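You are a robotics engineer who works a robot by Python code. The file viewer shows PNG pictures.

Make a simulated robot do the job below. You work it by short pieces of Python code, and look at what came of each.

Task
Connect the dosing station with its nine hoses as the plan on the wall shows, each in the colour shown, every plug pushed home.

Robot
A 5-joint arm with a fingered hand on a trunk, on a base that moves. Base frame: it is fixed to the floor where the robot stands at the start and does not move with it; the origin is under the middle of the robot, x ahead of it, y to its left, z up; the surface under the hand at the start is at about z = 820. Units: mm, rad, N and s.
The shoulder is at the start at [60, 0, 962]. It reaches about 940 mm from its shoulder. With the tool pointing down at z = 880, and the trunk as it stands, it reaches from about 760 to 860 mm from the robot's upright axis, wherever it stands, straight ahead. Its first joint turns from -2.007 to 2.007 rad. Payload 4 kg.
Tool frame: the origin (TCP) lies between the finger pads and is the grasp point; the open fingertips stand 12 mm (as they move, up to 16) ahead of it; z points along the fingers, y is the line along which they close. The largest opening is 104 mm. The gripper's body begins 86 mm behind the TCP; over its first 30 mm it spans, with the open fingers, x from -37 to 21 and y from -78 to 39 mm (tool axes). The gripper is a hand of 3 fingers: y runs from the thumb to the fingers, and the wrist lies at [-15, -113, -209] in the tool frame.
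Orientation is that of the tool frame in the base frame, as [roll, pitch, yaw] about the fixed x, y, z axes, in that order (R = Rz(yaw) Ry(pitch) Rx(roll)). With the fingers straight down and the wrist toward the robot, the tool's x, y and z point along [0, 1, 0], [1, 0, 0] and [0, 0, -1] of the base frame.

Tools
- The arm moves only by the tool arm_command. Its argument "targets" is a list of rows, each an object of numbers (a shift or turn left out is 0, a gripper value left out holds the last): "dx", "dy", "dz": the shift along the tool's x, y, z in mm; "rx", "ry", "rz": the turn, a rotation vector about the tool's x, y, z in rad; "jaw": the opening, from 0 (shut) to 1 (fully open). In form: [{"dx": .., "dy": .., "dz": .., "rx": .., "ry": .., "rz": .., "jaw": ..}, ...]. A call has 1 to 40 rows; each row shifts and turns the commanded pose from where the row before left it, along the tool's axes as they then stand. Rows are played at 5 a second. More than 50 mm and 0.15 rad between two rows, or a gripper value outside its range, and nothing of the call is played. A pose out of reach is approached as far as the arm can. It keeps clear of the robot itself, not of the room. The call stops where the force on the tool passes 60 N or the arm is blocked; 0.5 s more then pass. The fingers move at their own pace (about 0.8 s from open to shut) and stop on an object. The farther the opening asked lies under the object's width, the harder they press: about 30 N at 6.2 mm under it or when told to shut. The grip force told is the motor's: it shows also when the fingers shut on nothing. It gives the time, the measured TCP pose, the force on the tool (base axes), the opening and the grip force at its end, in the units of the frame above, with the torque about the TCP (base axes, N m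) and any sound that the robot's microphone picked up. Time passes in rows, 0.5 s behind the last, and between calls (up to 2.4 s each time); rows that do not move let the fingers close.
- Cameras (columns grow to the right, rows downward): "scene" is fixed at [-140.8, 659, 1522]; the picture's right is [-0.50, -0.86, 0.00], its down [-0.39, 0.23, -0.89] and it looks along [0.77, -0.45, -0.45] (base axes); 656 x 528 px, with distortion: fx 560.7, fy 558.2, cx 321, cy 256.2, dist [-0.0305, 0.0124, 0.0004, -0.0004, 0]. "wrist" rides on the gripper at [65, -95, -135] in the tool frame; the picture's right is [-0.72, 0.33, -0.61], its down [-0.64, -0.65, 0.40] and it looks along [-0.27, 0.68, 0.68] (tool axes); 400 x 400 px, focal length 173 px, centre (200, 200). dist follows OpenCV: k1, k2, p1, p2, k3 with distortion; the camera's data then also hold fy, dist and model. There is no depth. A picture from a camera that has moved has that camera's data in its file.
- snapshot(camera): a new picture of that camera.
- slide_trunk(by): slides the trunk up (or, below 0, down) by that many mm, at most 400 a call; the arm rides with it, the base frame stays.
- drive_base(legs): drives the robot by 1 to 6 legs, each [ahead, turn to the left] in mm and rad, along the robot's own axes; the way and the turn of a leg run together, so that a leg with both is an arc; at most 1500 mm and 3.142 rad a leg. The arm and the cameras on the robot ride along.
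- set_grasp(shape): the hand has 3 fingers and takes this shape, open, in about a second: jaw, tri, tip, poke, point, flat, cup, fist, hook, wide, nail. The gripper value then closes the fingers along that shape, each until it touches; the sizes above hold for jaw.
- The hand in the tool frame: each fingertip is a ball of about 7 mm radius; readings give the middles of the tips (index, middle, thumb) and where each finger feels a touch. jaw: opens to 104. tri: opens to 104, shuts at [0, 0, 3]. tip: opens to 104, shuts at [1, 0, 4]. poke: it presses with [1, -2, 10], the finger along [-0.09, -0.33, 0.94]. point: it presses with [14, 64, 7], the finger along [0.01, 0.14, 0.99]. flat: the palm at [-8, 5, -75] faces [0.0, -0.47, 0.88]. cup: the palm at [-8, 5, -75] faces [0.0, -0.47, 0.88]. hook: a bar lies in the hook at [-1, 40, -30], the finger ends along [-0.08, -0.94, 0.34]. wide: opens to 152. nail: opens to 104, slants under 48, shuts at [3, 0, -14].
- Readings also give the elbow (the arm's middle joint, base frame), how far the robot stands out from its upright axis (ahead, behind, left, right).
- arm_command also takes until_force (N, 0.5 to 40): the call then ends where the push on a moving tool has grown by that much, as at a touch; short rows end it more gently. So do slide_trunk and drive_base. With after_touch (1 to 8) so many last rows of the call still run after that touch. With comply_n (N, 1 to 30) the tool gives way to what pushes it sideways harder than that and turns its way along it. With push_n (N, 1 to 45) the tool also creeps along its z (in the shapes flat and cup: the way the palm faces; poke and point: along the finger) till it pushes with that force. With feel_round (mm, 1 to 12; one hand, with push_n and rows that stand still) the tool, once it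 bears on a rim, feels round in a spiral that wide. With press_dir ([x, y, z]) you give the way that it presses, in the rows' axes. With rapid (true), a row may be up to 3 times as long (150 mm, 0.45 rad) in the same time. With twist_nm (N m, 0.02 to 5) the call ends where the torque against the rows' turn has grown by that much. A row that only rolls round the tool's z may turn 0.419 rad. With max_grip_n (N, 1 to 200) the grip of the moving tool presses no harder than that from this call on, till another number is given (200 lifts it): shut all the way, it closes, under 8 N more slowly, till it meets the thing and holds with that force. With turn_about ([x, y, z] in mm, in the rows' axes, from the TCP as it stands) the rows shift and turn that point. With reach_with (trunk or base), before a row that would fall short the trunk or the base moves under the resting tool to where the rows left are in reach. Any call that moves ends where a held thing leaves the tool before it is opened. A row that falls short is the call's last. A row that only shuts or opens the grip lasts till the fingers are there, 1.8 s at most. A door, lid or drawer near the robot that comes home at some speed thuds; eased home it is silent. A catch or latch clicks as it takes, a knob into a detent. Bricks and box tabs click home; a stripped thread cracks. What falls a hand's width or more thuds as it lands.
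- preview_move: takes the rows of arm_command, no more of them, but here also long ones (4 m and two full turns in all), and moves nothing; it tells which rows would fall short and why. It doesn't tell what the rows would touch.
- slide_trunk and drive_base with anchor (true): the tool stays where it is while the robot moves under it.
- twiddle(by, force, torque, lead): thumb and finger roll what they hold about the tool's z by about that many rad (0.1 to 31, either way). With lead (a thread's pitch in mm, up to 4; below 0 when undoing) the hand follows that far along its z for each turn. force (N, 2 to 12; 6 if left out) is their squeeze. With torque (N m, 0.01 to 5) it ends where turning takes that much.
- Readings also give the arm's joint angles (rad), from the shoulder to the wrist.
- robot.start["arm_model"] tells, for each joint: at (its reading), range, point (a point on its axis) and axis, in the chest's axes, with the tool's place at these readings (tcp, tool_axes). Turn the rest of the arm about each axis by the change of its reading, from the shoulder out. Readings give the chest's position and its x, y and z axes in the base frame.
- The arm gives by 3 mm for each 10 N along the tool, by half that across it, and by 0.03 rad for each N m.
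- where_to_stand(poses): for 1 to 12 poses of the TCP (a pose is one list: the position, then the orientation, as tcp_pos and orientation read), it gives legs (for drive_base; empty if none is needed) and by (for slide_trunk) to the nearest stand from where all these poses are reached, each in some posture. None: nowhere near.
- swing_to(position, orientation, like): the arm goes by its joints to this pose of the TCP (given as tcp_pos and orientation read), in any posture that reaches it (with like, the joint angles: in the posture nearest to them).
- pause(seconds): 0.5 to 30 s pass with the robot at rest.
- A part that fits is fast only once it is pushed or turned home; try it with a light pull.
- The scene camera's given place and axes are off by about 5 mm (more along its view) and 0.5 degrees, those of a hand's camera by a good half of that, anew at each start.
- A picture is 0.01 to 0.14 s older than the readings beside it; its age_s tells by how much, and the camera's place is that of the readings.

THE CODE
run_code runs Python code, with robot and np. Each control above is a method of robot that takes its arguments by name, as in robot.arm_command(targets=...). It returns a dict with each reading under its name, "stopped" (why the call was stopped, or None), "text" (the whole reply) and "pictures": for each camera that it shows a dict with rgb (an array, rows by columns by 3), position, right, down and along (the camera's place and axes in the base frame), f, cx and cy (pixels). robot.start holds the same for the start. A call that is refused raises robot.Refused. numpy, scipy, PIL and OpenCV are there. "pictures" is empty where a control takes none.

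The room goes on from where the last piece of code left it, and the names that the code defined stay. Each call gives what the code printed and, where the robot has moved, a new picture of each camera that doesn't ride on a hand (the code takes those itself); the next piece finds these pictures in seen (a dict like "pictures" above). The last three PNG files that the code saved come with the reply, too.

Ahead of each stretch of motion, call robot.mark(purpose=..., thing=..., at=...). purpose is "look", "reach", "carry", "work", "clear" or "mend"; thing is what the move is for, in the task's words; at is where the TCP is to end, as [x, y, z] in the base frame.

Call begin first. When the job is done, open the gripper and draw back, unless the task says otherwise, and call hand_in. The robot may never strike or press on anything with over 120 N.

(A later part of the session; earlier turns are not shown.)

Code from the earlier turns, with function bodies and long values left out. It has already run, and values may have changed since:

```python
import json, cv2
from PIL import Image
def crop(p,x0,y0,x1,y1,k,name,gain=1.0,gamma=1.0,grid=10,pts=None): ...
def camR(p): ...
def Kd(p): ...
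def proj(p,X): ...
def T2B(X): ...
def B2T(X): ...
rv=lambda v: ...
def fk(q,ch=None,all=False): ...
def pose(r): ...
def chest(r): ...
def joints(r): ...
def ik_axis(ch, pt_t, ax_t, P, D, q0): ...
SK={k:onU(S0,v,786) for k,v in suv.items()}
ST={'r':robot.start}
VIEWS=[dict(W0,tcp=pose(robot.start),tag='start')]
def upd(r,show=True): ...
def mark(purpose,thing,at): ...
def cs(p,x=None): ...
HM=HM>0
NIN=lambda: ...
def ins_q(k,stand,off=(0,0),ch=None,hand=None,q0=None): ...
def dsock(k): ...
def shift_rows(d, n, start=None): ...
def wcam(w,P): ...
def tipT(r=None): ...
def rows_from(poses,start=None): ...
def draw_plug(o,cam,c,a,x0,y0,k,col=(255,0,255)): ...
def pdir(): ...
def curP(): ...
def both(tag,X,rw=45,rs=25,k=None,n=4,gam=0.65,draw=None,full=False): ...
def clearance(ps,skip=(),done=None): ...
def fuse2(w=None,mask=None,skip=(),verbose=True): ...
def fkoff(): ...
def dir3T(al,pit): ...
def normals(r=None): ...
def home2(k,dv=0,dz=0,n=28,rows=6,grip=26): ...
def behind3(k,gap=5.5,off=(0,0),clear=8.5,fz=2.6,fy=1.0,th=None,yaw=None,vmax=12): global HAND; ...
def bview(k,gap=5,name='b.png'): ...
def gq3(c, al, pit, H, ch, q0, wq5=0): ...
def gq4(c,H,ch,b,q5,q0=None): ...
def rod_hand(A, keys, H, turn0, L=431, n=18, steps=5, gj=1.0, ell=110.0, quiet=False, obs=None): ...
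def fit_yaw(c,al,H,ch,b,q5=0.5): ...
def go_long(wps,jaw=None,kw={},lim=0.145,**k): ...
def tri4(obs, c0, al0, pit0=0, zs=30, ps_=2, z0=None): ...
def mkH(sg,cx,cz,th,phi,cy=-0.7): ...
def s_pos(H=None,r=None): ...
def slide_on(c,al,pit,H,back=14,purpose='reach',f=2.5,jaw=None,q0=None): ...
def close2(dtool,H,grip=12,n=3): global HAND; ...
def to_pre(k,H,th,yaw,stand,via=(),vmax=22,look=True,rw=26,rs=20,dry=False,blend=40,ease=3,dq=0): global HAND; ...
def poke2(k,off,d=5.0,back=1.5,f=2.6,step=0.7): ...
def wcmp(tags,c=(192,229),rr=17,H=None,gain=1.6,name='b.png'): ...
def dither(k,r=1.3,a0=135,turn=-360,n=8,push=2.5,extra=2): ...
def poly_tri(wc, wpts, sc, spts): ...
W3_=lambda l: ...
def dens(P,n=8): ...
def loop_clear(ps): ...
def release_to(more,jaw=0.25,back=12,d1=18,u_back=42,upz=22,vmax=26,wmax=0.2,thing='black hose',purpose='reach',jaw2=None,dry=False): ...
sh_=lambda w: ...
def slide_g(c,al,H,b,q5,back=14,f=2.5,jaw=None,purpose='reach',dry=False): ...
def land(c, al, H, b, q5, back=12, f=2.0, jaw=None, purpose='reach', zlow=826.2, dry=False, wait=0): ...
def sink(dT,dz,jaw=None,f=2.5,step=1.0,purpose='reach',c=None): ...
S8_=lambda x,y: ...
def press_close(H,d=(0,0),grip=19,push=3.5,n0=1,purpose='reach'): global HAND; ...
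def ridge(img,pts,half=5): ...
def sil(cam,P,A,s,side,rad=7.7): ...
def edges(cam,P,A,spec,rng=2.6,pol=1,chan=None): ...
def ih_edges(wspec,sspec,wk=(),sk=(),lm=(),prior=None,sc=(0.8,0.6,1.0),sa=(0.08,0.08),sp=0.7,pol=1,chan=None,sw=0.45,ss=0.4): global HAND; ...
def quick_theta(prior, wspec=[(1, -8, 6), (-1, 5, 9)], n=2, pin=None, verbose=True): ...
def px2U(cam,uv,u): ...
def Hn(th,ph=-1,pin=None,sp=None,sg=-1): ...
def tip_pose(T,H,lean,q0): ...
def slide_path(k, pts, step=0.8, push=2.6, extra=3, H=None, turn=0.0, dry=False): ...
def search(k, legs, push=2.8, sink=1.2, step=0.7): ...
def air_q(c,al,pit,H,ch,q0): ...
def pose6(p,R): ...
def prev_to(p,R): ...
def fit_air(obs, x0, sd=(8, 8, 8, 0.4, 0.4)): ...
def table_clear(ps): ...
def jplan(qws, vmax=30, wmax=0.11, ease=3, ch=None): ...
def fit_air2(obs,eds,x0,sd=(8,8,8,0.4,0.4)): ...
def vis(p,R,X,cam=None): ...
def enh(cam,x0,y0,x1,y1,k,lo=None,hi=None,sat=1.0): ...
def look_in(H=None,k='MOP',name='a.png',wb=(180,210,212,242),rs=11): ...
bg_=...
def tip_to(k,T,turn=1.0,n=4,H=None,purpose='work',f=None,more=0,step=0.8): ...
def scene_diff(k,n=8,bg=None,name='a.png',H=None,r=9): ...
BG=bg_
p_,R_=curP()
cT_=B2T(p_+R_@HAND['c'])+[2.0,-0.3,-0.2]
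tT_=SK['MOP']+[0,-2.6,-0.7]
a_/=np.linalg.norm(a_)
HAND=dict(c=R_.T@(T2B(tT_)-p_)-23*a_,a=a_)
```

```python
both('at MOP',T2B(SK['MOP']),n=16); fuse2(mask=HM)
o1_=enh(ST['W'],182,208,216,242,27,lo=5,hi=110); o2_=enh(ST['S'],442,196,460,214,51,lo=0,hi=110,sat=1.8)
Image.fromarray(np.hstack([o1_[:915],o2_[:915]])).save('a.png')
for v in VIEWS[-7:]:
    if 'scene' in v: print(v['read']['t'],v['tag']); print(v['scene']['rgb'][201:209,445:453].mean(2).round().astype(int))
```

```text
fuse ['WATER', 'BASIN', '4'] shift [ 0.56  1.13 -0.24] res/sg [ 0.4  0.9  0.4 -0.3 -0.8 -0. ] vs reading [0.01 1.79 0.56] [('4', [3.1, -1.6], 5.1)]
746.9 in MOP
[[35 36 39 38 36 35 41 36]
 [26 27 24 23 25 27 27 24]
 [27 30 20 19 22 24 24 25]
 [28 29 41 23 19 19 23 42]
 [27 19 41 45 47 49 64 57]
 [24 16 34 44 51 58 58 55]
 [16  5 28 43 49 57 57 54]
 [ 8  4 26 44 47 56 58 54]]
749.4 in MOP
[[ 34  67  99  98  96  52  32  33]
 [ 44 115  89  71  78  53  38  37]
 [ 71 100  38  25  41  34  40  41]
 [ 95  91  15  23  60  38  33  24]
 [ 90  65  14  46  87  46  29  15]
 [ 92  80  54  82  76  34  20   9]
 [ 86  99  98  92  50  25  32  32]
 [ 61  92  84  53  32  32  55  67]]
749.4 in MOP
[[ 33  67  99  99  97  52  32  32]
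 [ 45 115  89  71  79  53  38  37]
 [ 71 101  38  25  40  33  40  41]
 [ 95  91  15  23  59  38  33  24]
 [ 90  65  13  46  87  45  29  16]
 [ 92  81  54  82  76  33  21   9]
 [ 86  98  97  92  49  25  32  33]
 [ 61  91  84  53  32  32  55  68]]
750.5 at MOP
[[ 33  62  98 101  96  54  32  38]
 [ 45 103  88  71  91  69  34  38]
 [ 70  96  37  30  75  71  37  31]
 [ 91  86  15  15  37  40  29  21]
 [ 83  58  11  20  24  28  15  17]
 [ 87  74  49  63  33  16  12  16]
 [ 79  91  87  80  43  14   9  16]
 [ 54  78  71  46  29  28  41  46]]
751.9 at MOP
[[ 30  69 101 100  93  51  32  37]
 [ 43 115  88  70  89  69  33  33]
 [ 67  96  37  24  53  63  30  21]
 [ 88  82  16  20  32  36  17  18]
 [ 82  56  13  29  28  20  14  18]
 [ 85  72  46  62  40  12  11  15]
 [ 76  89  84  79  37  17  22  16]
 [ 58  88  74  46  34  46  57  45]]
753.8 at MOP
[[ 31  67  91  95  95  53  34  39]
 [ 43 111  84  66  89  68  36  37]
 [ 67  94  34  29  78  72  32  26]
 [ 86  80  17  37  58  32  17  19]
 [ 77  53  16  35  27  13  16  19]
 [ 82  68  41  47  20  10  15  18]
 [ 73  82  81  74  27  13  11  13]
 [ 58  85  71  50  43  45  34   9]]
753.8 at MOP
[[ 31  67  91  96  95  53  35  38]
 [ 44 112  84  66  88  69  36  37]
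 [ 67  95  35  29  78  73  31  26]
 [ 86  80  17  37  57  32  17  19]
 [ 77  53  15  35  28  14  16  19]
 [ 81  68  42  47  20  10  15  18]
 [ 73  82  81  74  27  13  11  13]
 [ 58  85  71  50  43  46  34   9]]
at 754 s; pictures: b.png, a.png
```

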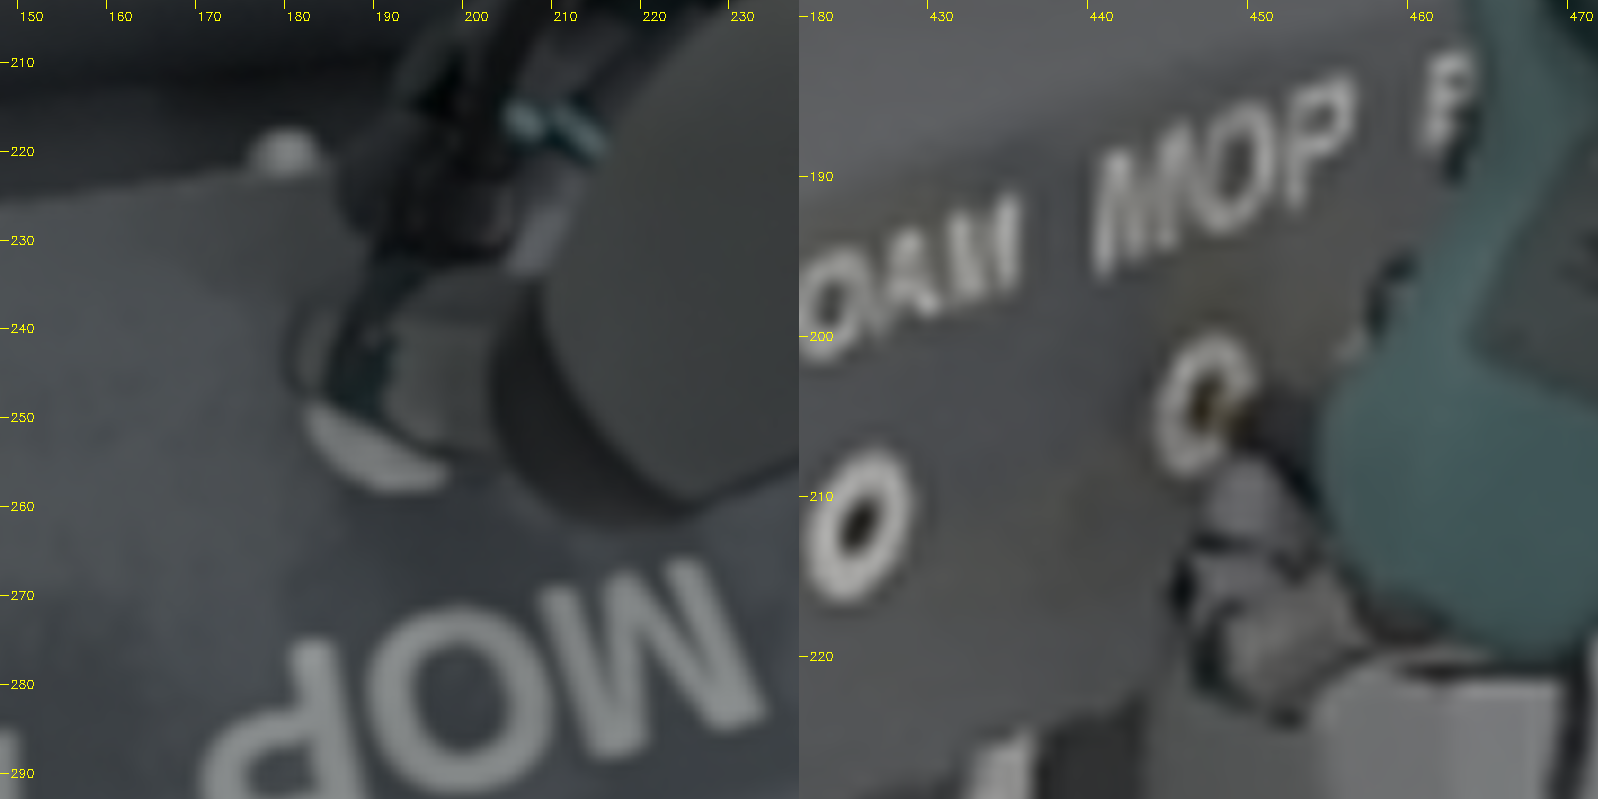

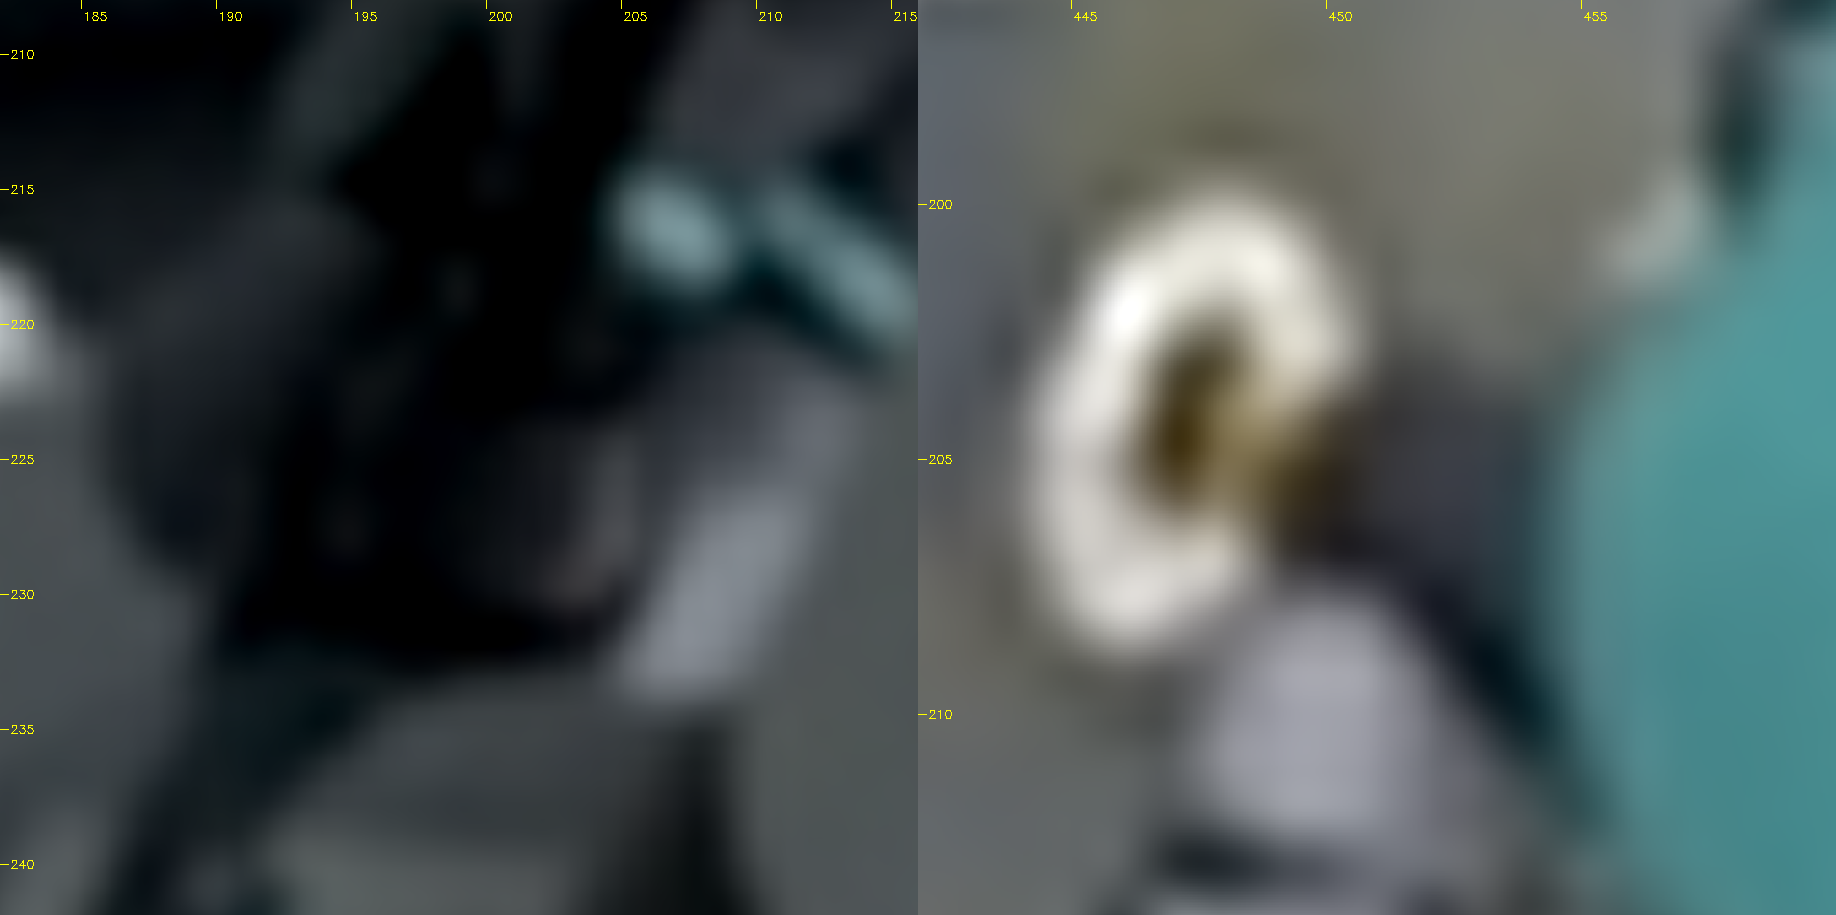

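```python
def ray(cam,uv):
    K,d=Kd(cam); n=cv2.undistortPoints(np.array(uv,float).reshape(-1,1,2),K,d).reshape(2); v=camR(cam)@np.r_[n,1]; return np.array(cam['position']),v/np.linalg.norm(v)
def H_from(tipT_,uv_rear):
    p_,R_=curP(); o,v=ray(wcam(ST['W'],(p_,R_)),uv_rear); T=T2B(tipT_); b=(T-o)@v; h2=34**2-(np.linalg.norm(T-o)**2-b*b); X=o+v*(b-np.sqrt(max(h2,0))); a=R_.T@(T-X); a/=np.linalg.norm(a)
    H=dict(c=R_.T@(T-p_)-23*a,a=a); print('c',H['c'].round(1),'a',a.round(2),'theta',np.degrees(np.arctan2(a[2],-a[0])).round(1),'phi',np.degrees(np.arcsin(a[1])).round(1),'relief px',proj(wcam(ST['W'],(p_,R_)),p_+R_@(H['c']-18.5*a))[0].round(1),'dirT',B2T(R_@a).round(2)); return H
for tp in ([-0.6,-2,-2.1],[-0.6,-3,-2.4],[-0.6,-1,-1.8]): H9=H_from(SK['MOP']+tp,(199.3,227.2))
H9=H_from(SK['MOP']+[-0.6,-2.2,-2.1],(199.3,227.2)); look_in(H9,rs=12,wb=(182,210,214,242))
def crept(H,dth):
    Rr=rv(np.array([0,1,0])*np.radians(dth)); return dict(c=H['c'].copy(),a=Rr@H['a'])
print(crept(H9,5)['a'])
for d_ in (0,4,8):
    Ht=crept(H9,d_)
    try: q=ins_q('MOP',0,hand=Ht,q0=joints(ST['r'])); print(d_,q.round(2),clearance([fk(ins_q('MOP',-14.5,hand=Ht,q0=q),chest(ST['r']))]))
    except AssertionError as ex: print(d_,ex)
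```

```text
c [-4.8  0.3  3.3] a [-0.43 -0.22  0.88] theta 63.9 phi -12.8 relief px [201.5 222.1] dirT [ 0.97 -0.24 -0.05]
c [-4.6  0.4  3.7] a [-0.4  -0.24  0.88] theta 65.6 phi -13.8 relief px [201.7 222.2] dirT [ 0.96 -0.27 -0.05]
c [-5.   0.3  2.9] a [-0.46 -0.21  0.87] theta 62.2 phi -12.0 relief px [201.3 222.1] dirT [ 0.98 -0.21 -0.05]
c [-4.8  0.3  3.4] a [-0.42 -0.23  0.88] theta 64.2 phi -13.1 relief px [201.6 222.1] dirT [ 0.97 -0.25 -0.05]
[-0.35 -0.23  0.91]
0 [ 1.67  0.74  1.82 -0.02 -2.7 ] {'disp': (2.7, 8)}
4 [ 1.68  0.74  1.85 -0.07 -2.79] {'disp': (2.4, 8)}
8 [ 1.68  0.74  1.86 -0.11 -2.87] {'disp': (2.1, 8)}
at 754 s; pictures: a.png
```

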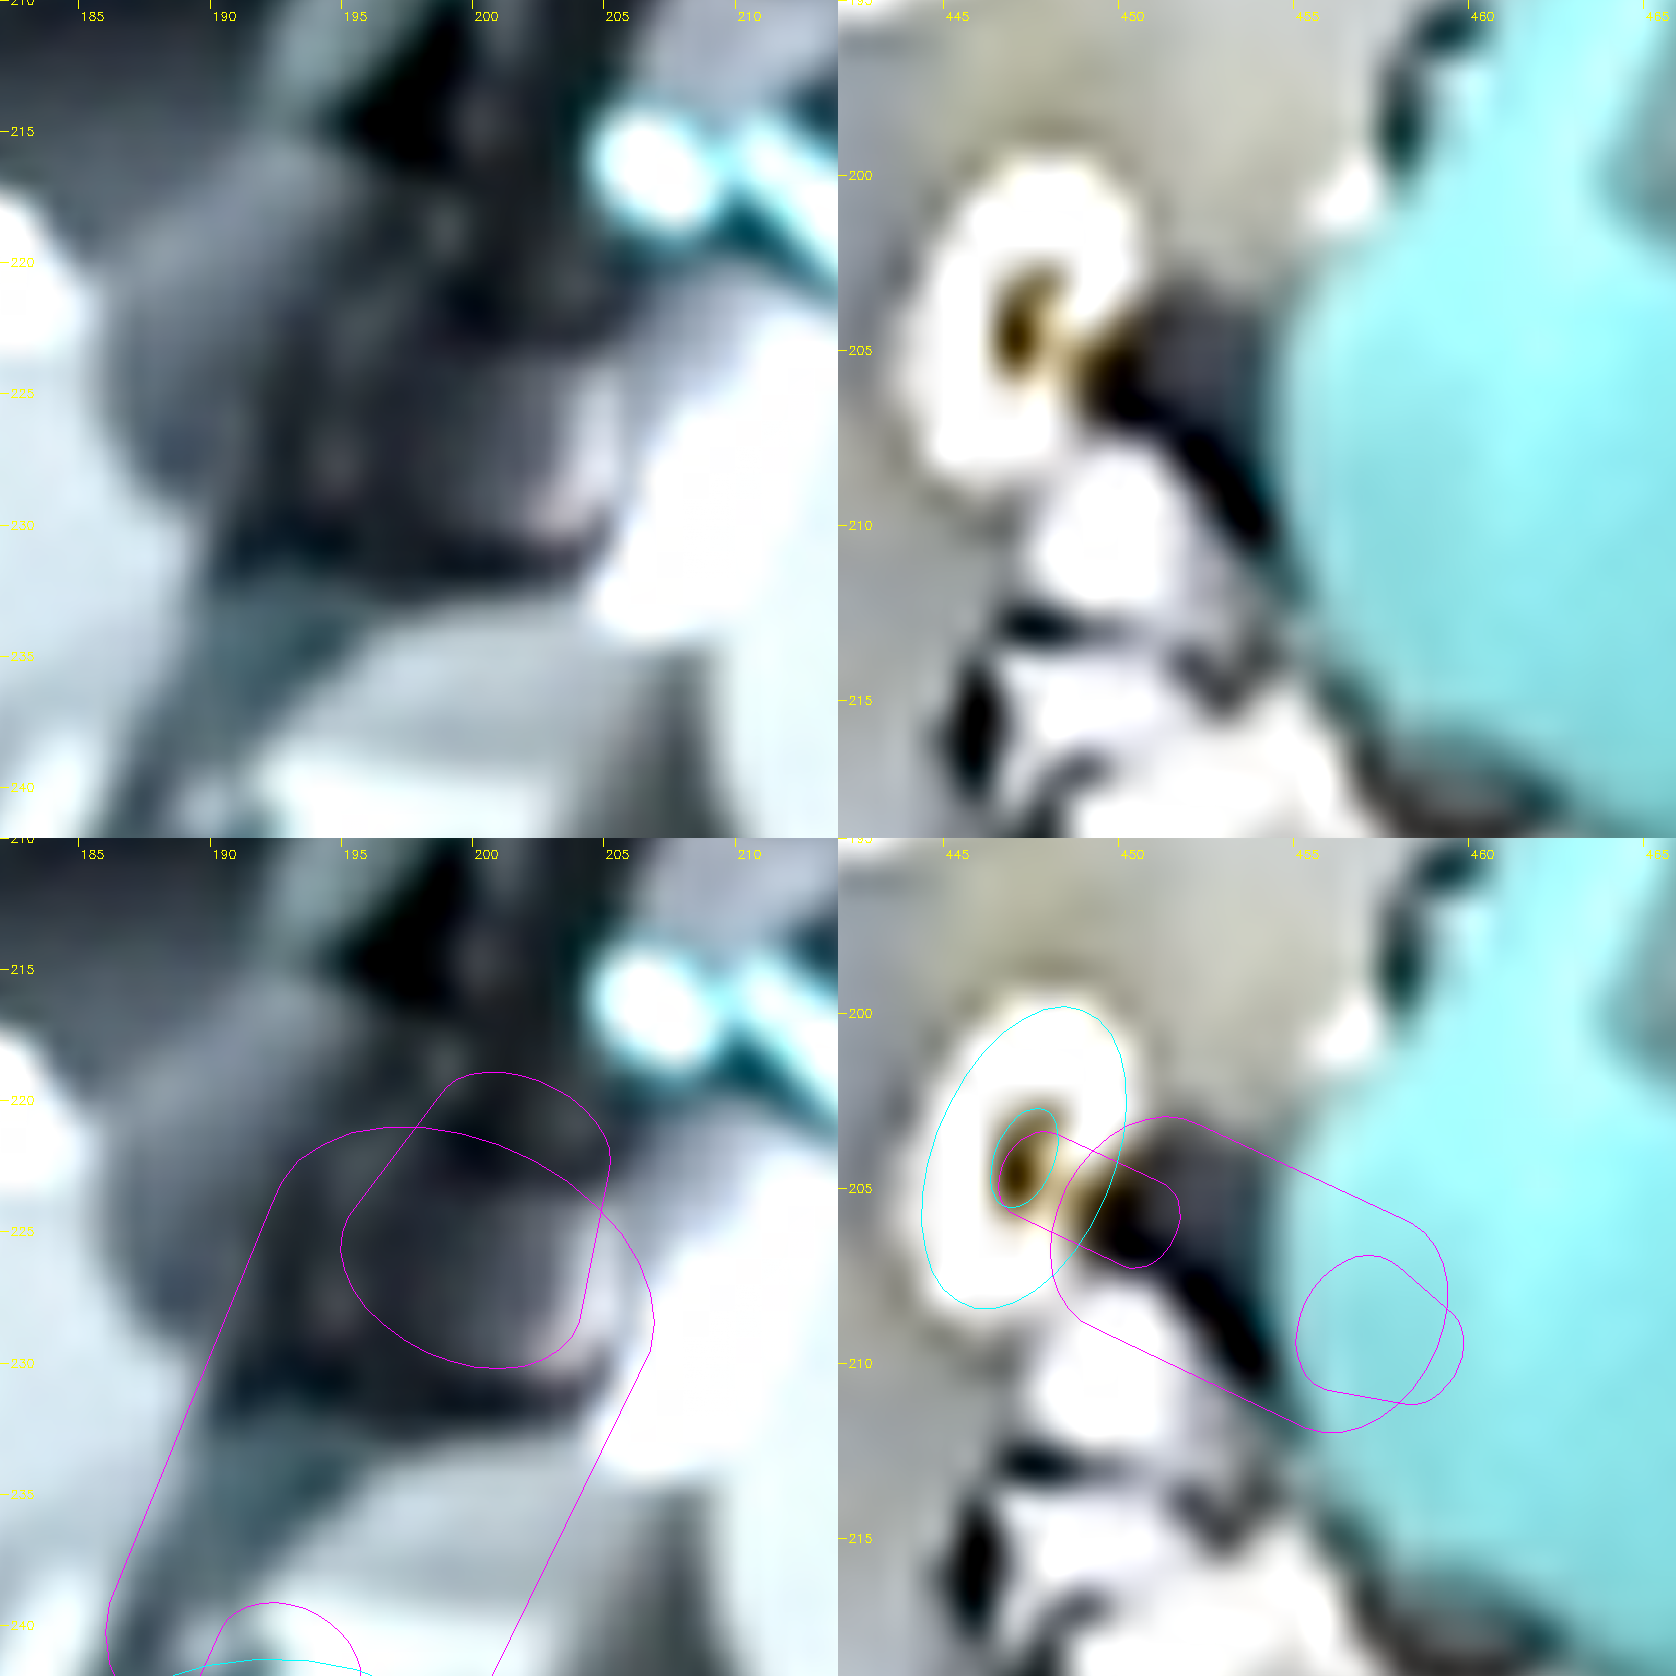

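```python
def crept(H,dth,dph=0):
    a=H['a']; th=np.arctan2(a[2],-a[0])+np.radians(dth); ph=np.arcsin(a[1])+np.radians(dph)
    return dict(c=H['c'].copy(),a=np.array([-np.cos(th)*np.cos(ph),np.sin(ph),np.sin(th)*np.cos(ph)]))
HAND=crept(H9,3.3,-1.1)
r=tip_to('MOP',[-2.8,0.8,0.3],turn=1.0,n=4)
scene_diff('MOP',name='b.png',n=12)
```

```text
[ 1.68  0.73  1.84 -0.03 -2.78] {'disp': (17.7, 8)}
t 755.1 stop None tcpT [ 734.4  -399.05 1013.2 ] F_T [ 0.54  0.22 -0.4 ] Tq [-0.03 -0.06 -0.05] w 9.2 gf 7.8 tips [[5.8, 8.8, 3.5], [-12.4, 11.2, 4.1], [1.3, -11.6, 2.7]] q [ 1.68  0.73  1.84 -0.04 -2.78] base [ 105.03 -373.26] 90.8 cz 1239.9 {'touch': [[3.8, 7.5, 0.4], [-9.7, 8.3, 5.0], [-0.4, -6.1, 3.3]], "joints allow a turn about the tool's z of": [0.0, 0.0]}
normals [[-2.0, -1.3, -3.1], [2.7, -2.9, 0.9], [-1.7, 5.5, 0.6]]
fuse ['MAINS', 'FOAM', 'BASIN'] shift [ 1.29  0.3  -1.42] res/sg [-1.1 -0.2  1.2  0.5  0.1 -0.1] vs reading [ 0.87  0.16 -1.79] []
tip [-2.23  1.41  0.54] px [447.68 204.31] hole px [447.32 204.13] dir [-0.31  0.09]
at 755 s; pictures: scene, b.png
```

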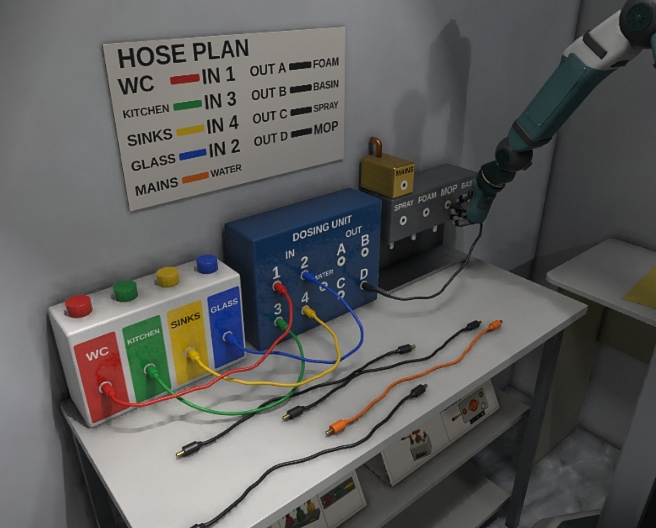

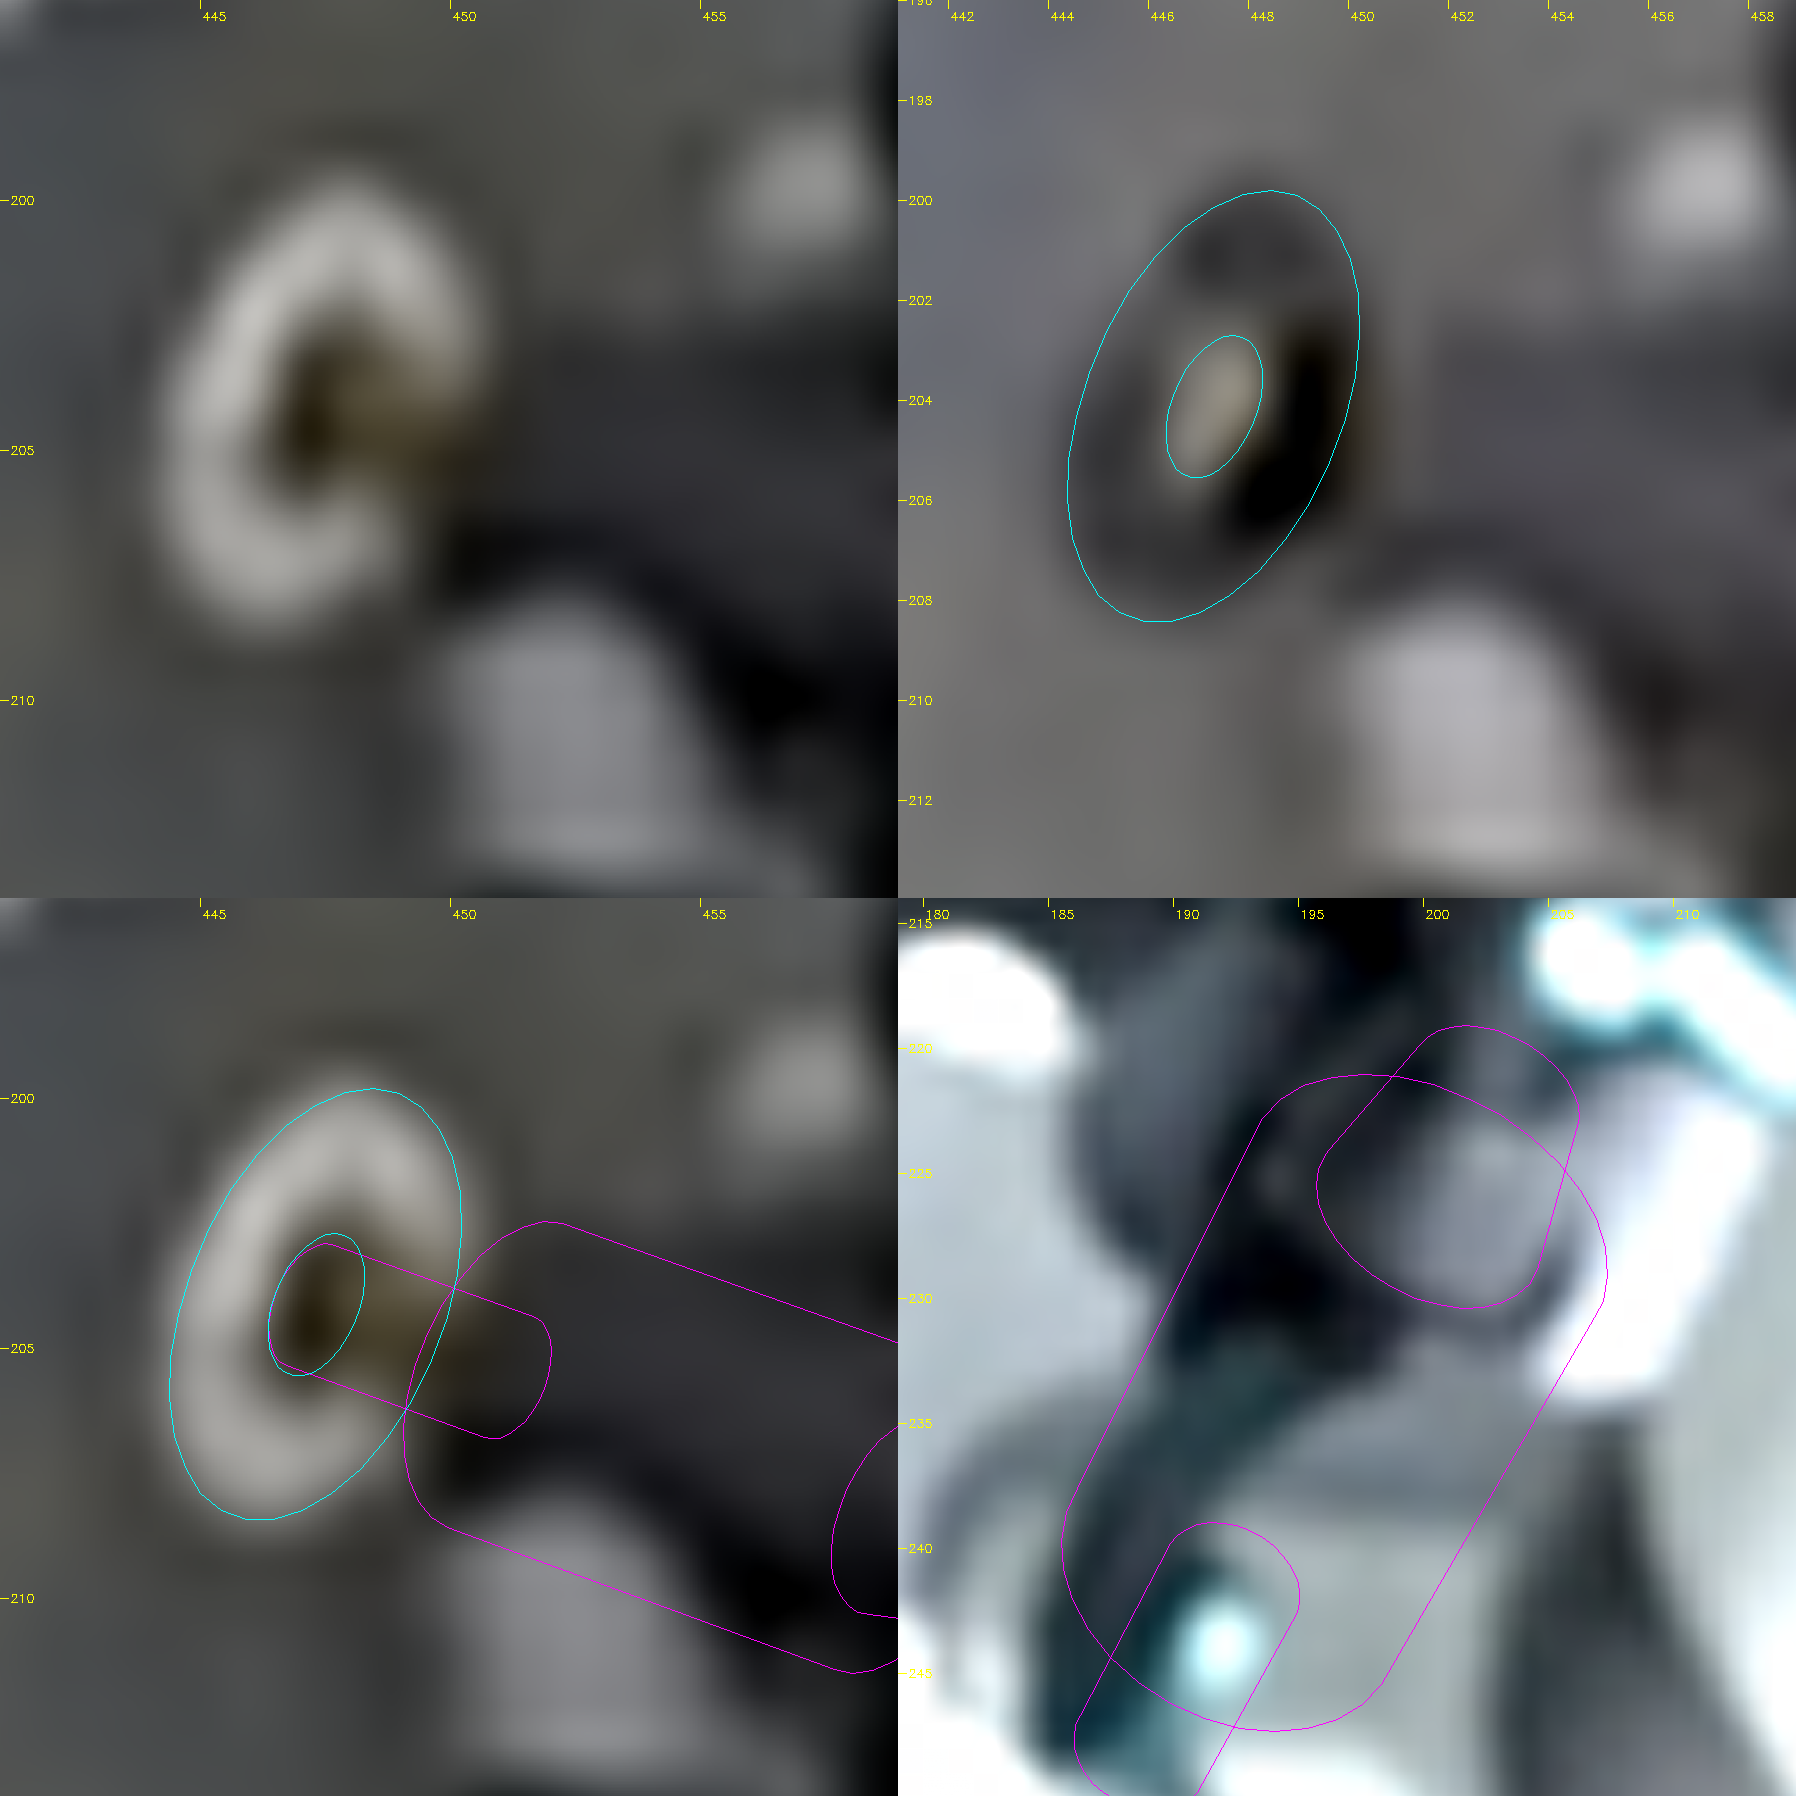

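```python
r=tip_to('MOP',[-1.0,1.6,0.5],turn=0,n=1,f=2.6,more=8.1,step=1.0)
scene_diff('MOP',name='b.png',n=12)
```

```text
[ 1.67  0.75  1.8  -0.02 -2.78] {'disp': (8.6, 8)}
t 757.2 stop stopped in row 8: the force on the tool changed by as much as was asked; the commanded pose now lies on the row's line, as far along as the tool got tcpT [ 739.27 -399.6  1012.4 ] F_T [-1.77 -0.33 -0.7 ] Tq [ 0.    0.   -0.05] w 7.9 gf 9.7 tips [[6.4, 7.2, 3.2], [-11.2, 12.0, 5.1], [1.3, -11.6, 2.7]] q [ 1.68  0.74  1.81 -0.02 -2.78] base [ 105.03 -373.26] 91.0 cz 1239.9 {'touch': [[4.0, 8.3, 1.0], [-7.8, 8.5, 5.3], [0.2, -6.1, 2.5]], "joints allow a turn about the tool's z of": [0.0, 0.0], 'stopped in row 8': "the force on the tool changed by as much as was asked; the commanded pose now lies on the row's line, as far along as the tool got"}
normals [[-2.4, 1.1, -2.2], [3.4, -3.5, 0.2], [-1.1, 5.5, -0.2]]
fuse ['FOAM', 'BASIN'] shift [ 0.67  0.11 -0.69] res/sg [-0.8 -0.2  0.5  0.2] vs reading [ 0.45  0.3  -0.97] []
tip [2.23 0.99 0.52] px [446.38 203.78] hole px [447.32 204.13] dir [-0.34  0.03]
at 757 s; pictures: scene, b.png
```

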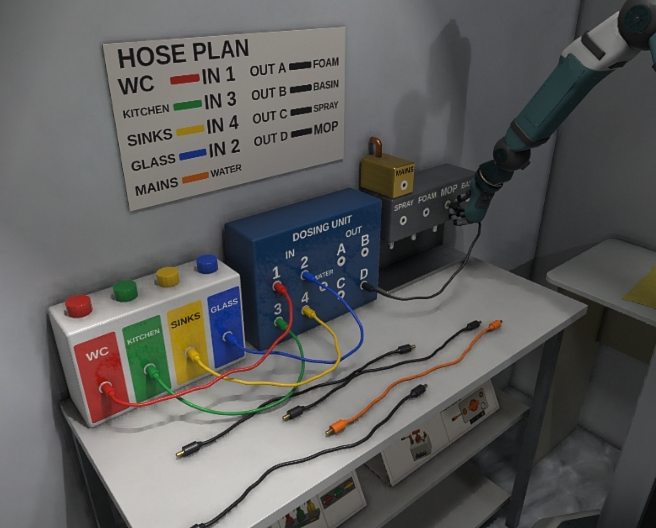

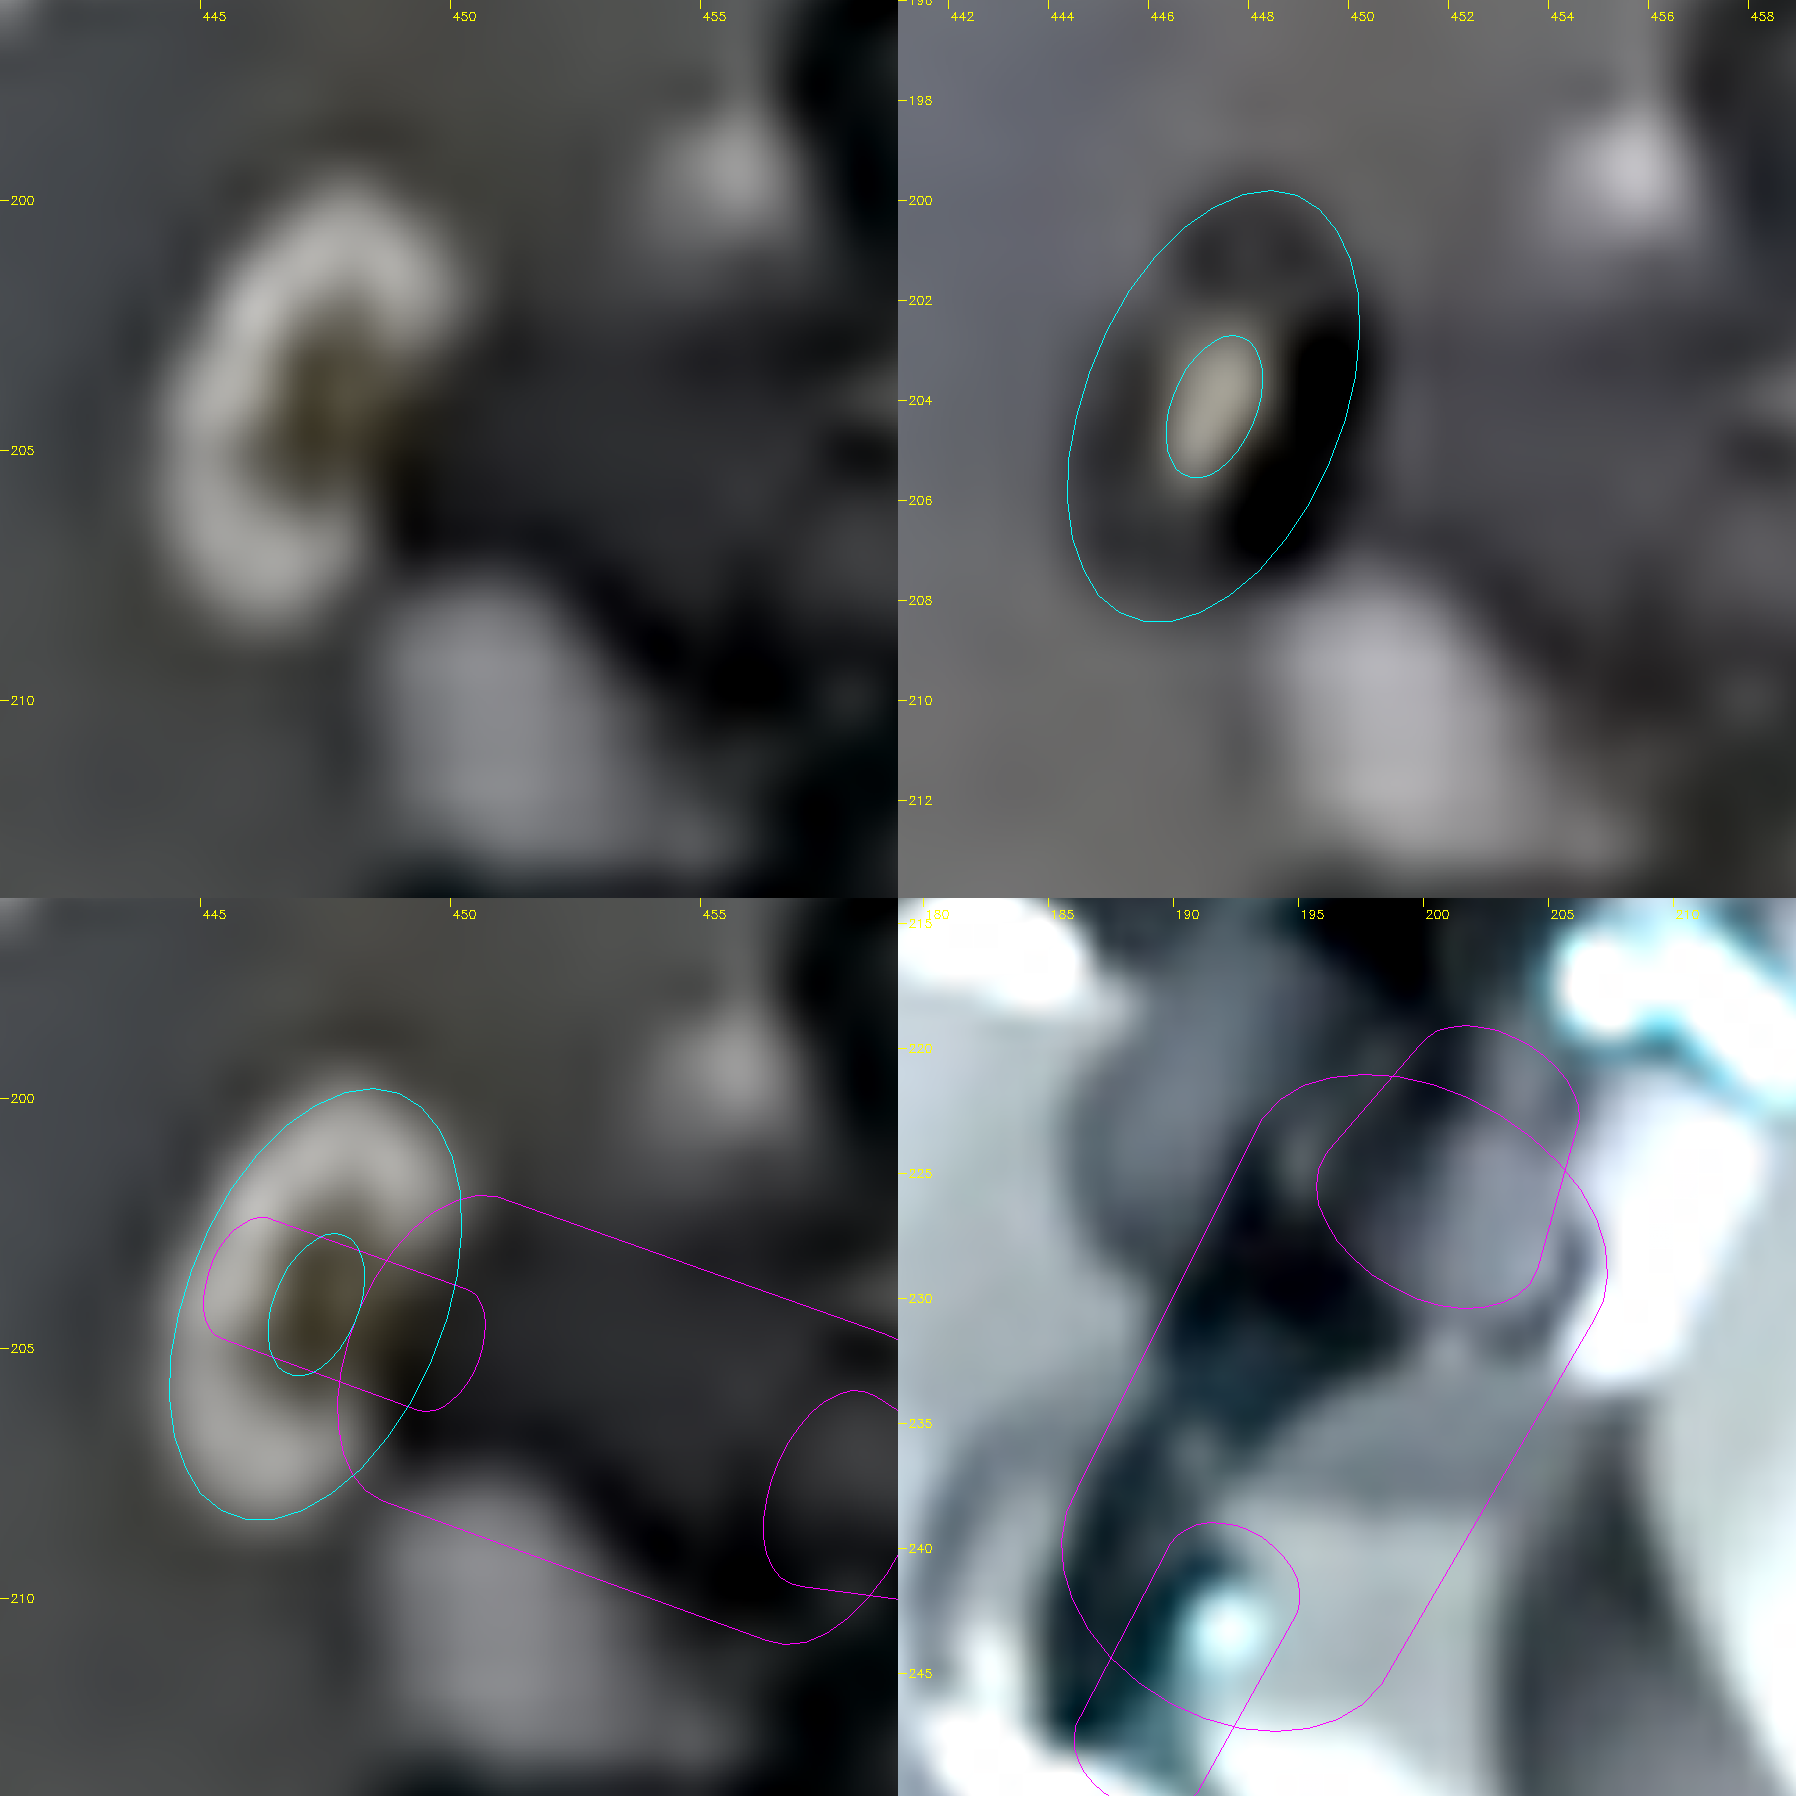

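```python
rows=shift_rows(T2B([0,-1.1,-0.5]),2)+[{}]*3
mark('work','push the plug into MOP',pose(ST['r'])[0]+NIN()*4)
r=upd(robot.arm_command(targets=rows,push_n=8,press_dir=pdir(),max_grip_n=16)); normals(); print(r.get('heard'))
scene_diff('MOP',name='b.png',n=12)
```

```text
t 758.4 stop None tcpT [ 744.68 -399.93 1011.5 ] F_T [-4.84 -0.57 -0.3 ] Tq [-0.04 -0.02 -0.03] w 6.3 gf 16.1 tips [[5.8, 6.0, 3.0], [-11.6, 11.0, 4.9], [2.5, -10.8, 1.9]] q [ 1.68  0.75  1.8  -0.01 -2.78] base [ 105.03 -373.26] 90.8 cz 1239.1 {'mean force': [-3.64, 0.06, -0.31], 'touch': [[5.3, 7.0, 1.1], [-9.2, 8.1, 5.6], [0.4, -5.8, 2.8]], "joints allow a turn about the tool's z of": [0.0, 0.0]}
normals [[-0.5, 1.0, -1.9], [2.4, -2.9, 0.7], [-2.1, 5.0, 0.9]]
None
fuse ['FOAM', 'BASIN'] shift [ 0.38  0.35 -0.7 ] res/sg [-0.5 -0.4  0.5  0.3] vs reading [-1.06  0.13 -0.71] []
tip [ 6.13  0.48 -0.14] px [445.25 203.54] hole px [447.32 204.13] dir [-0.35 -0.04]
at 758 s; pictures: scene, b.png
```

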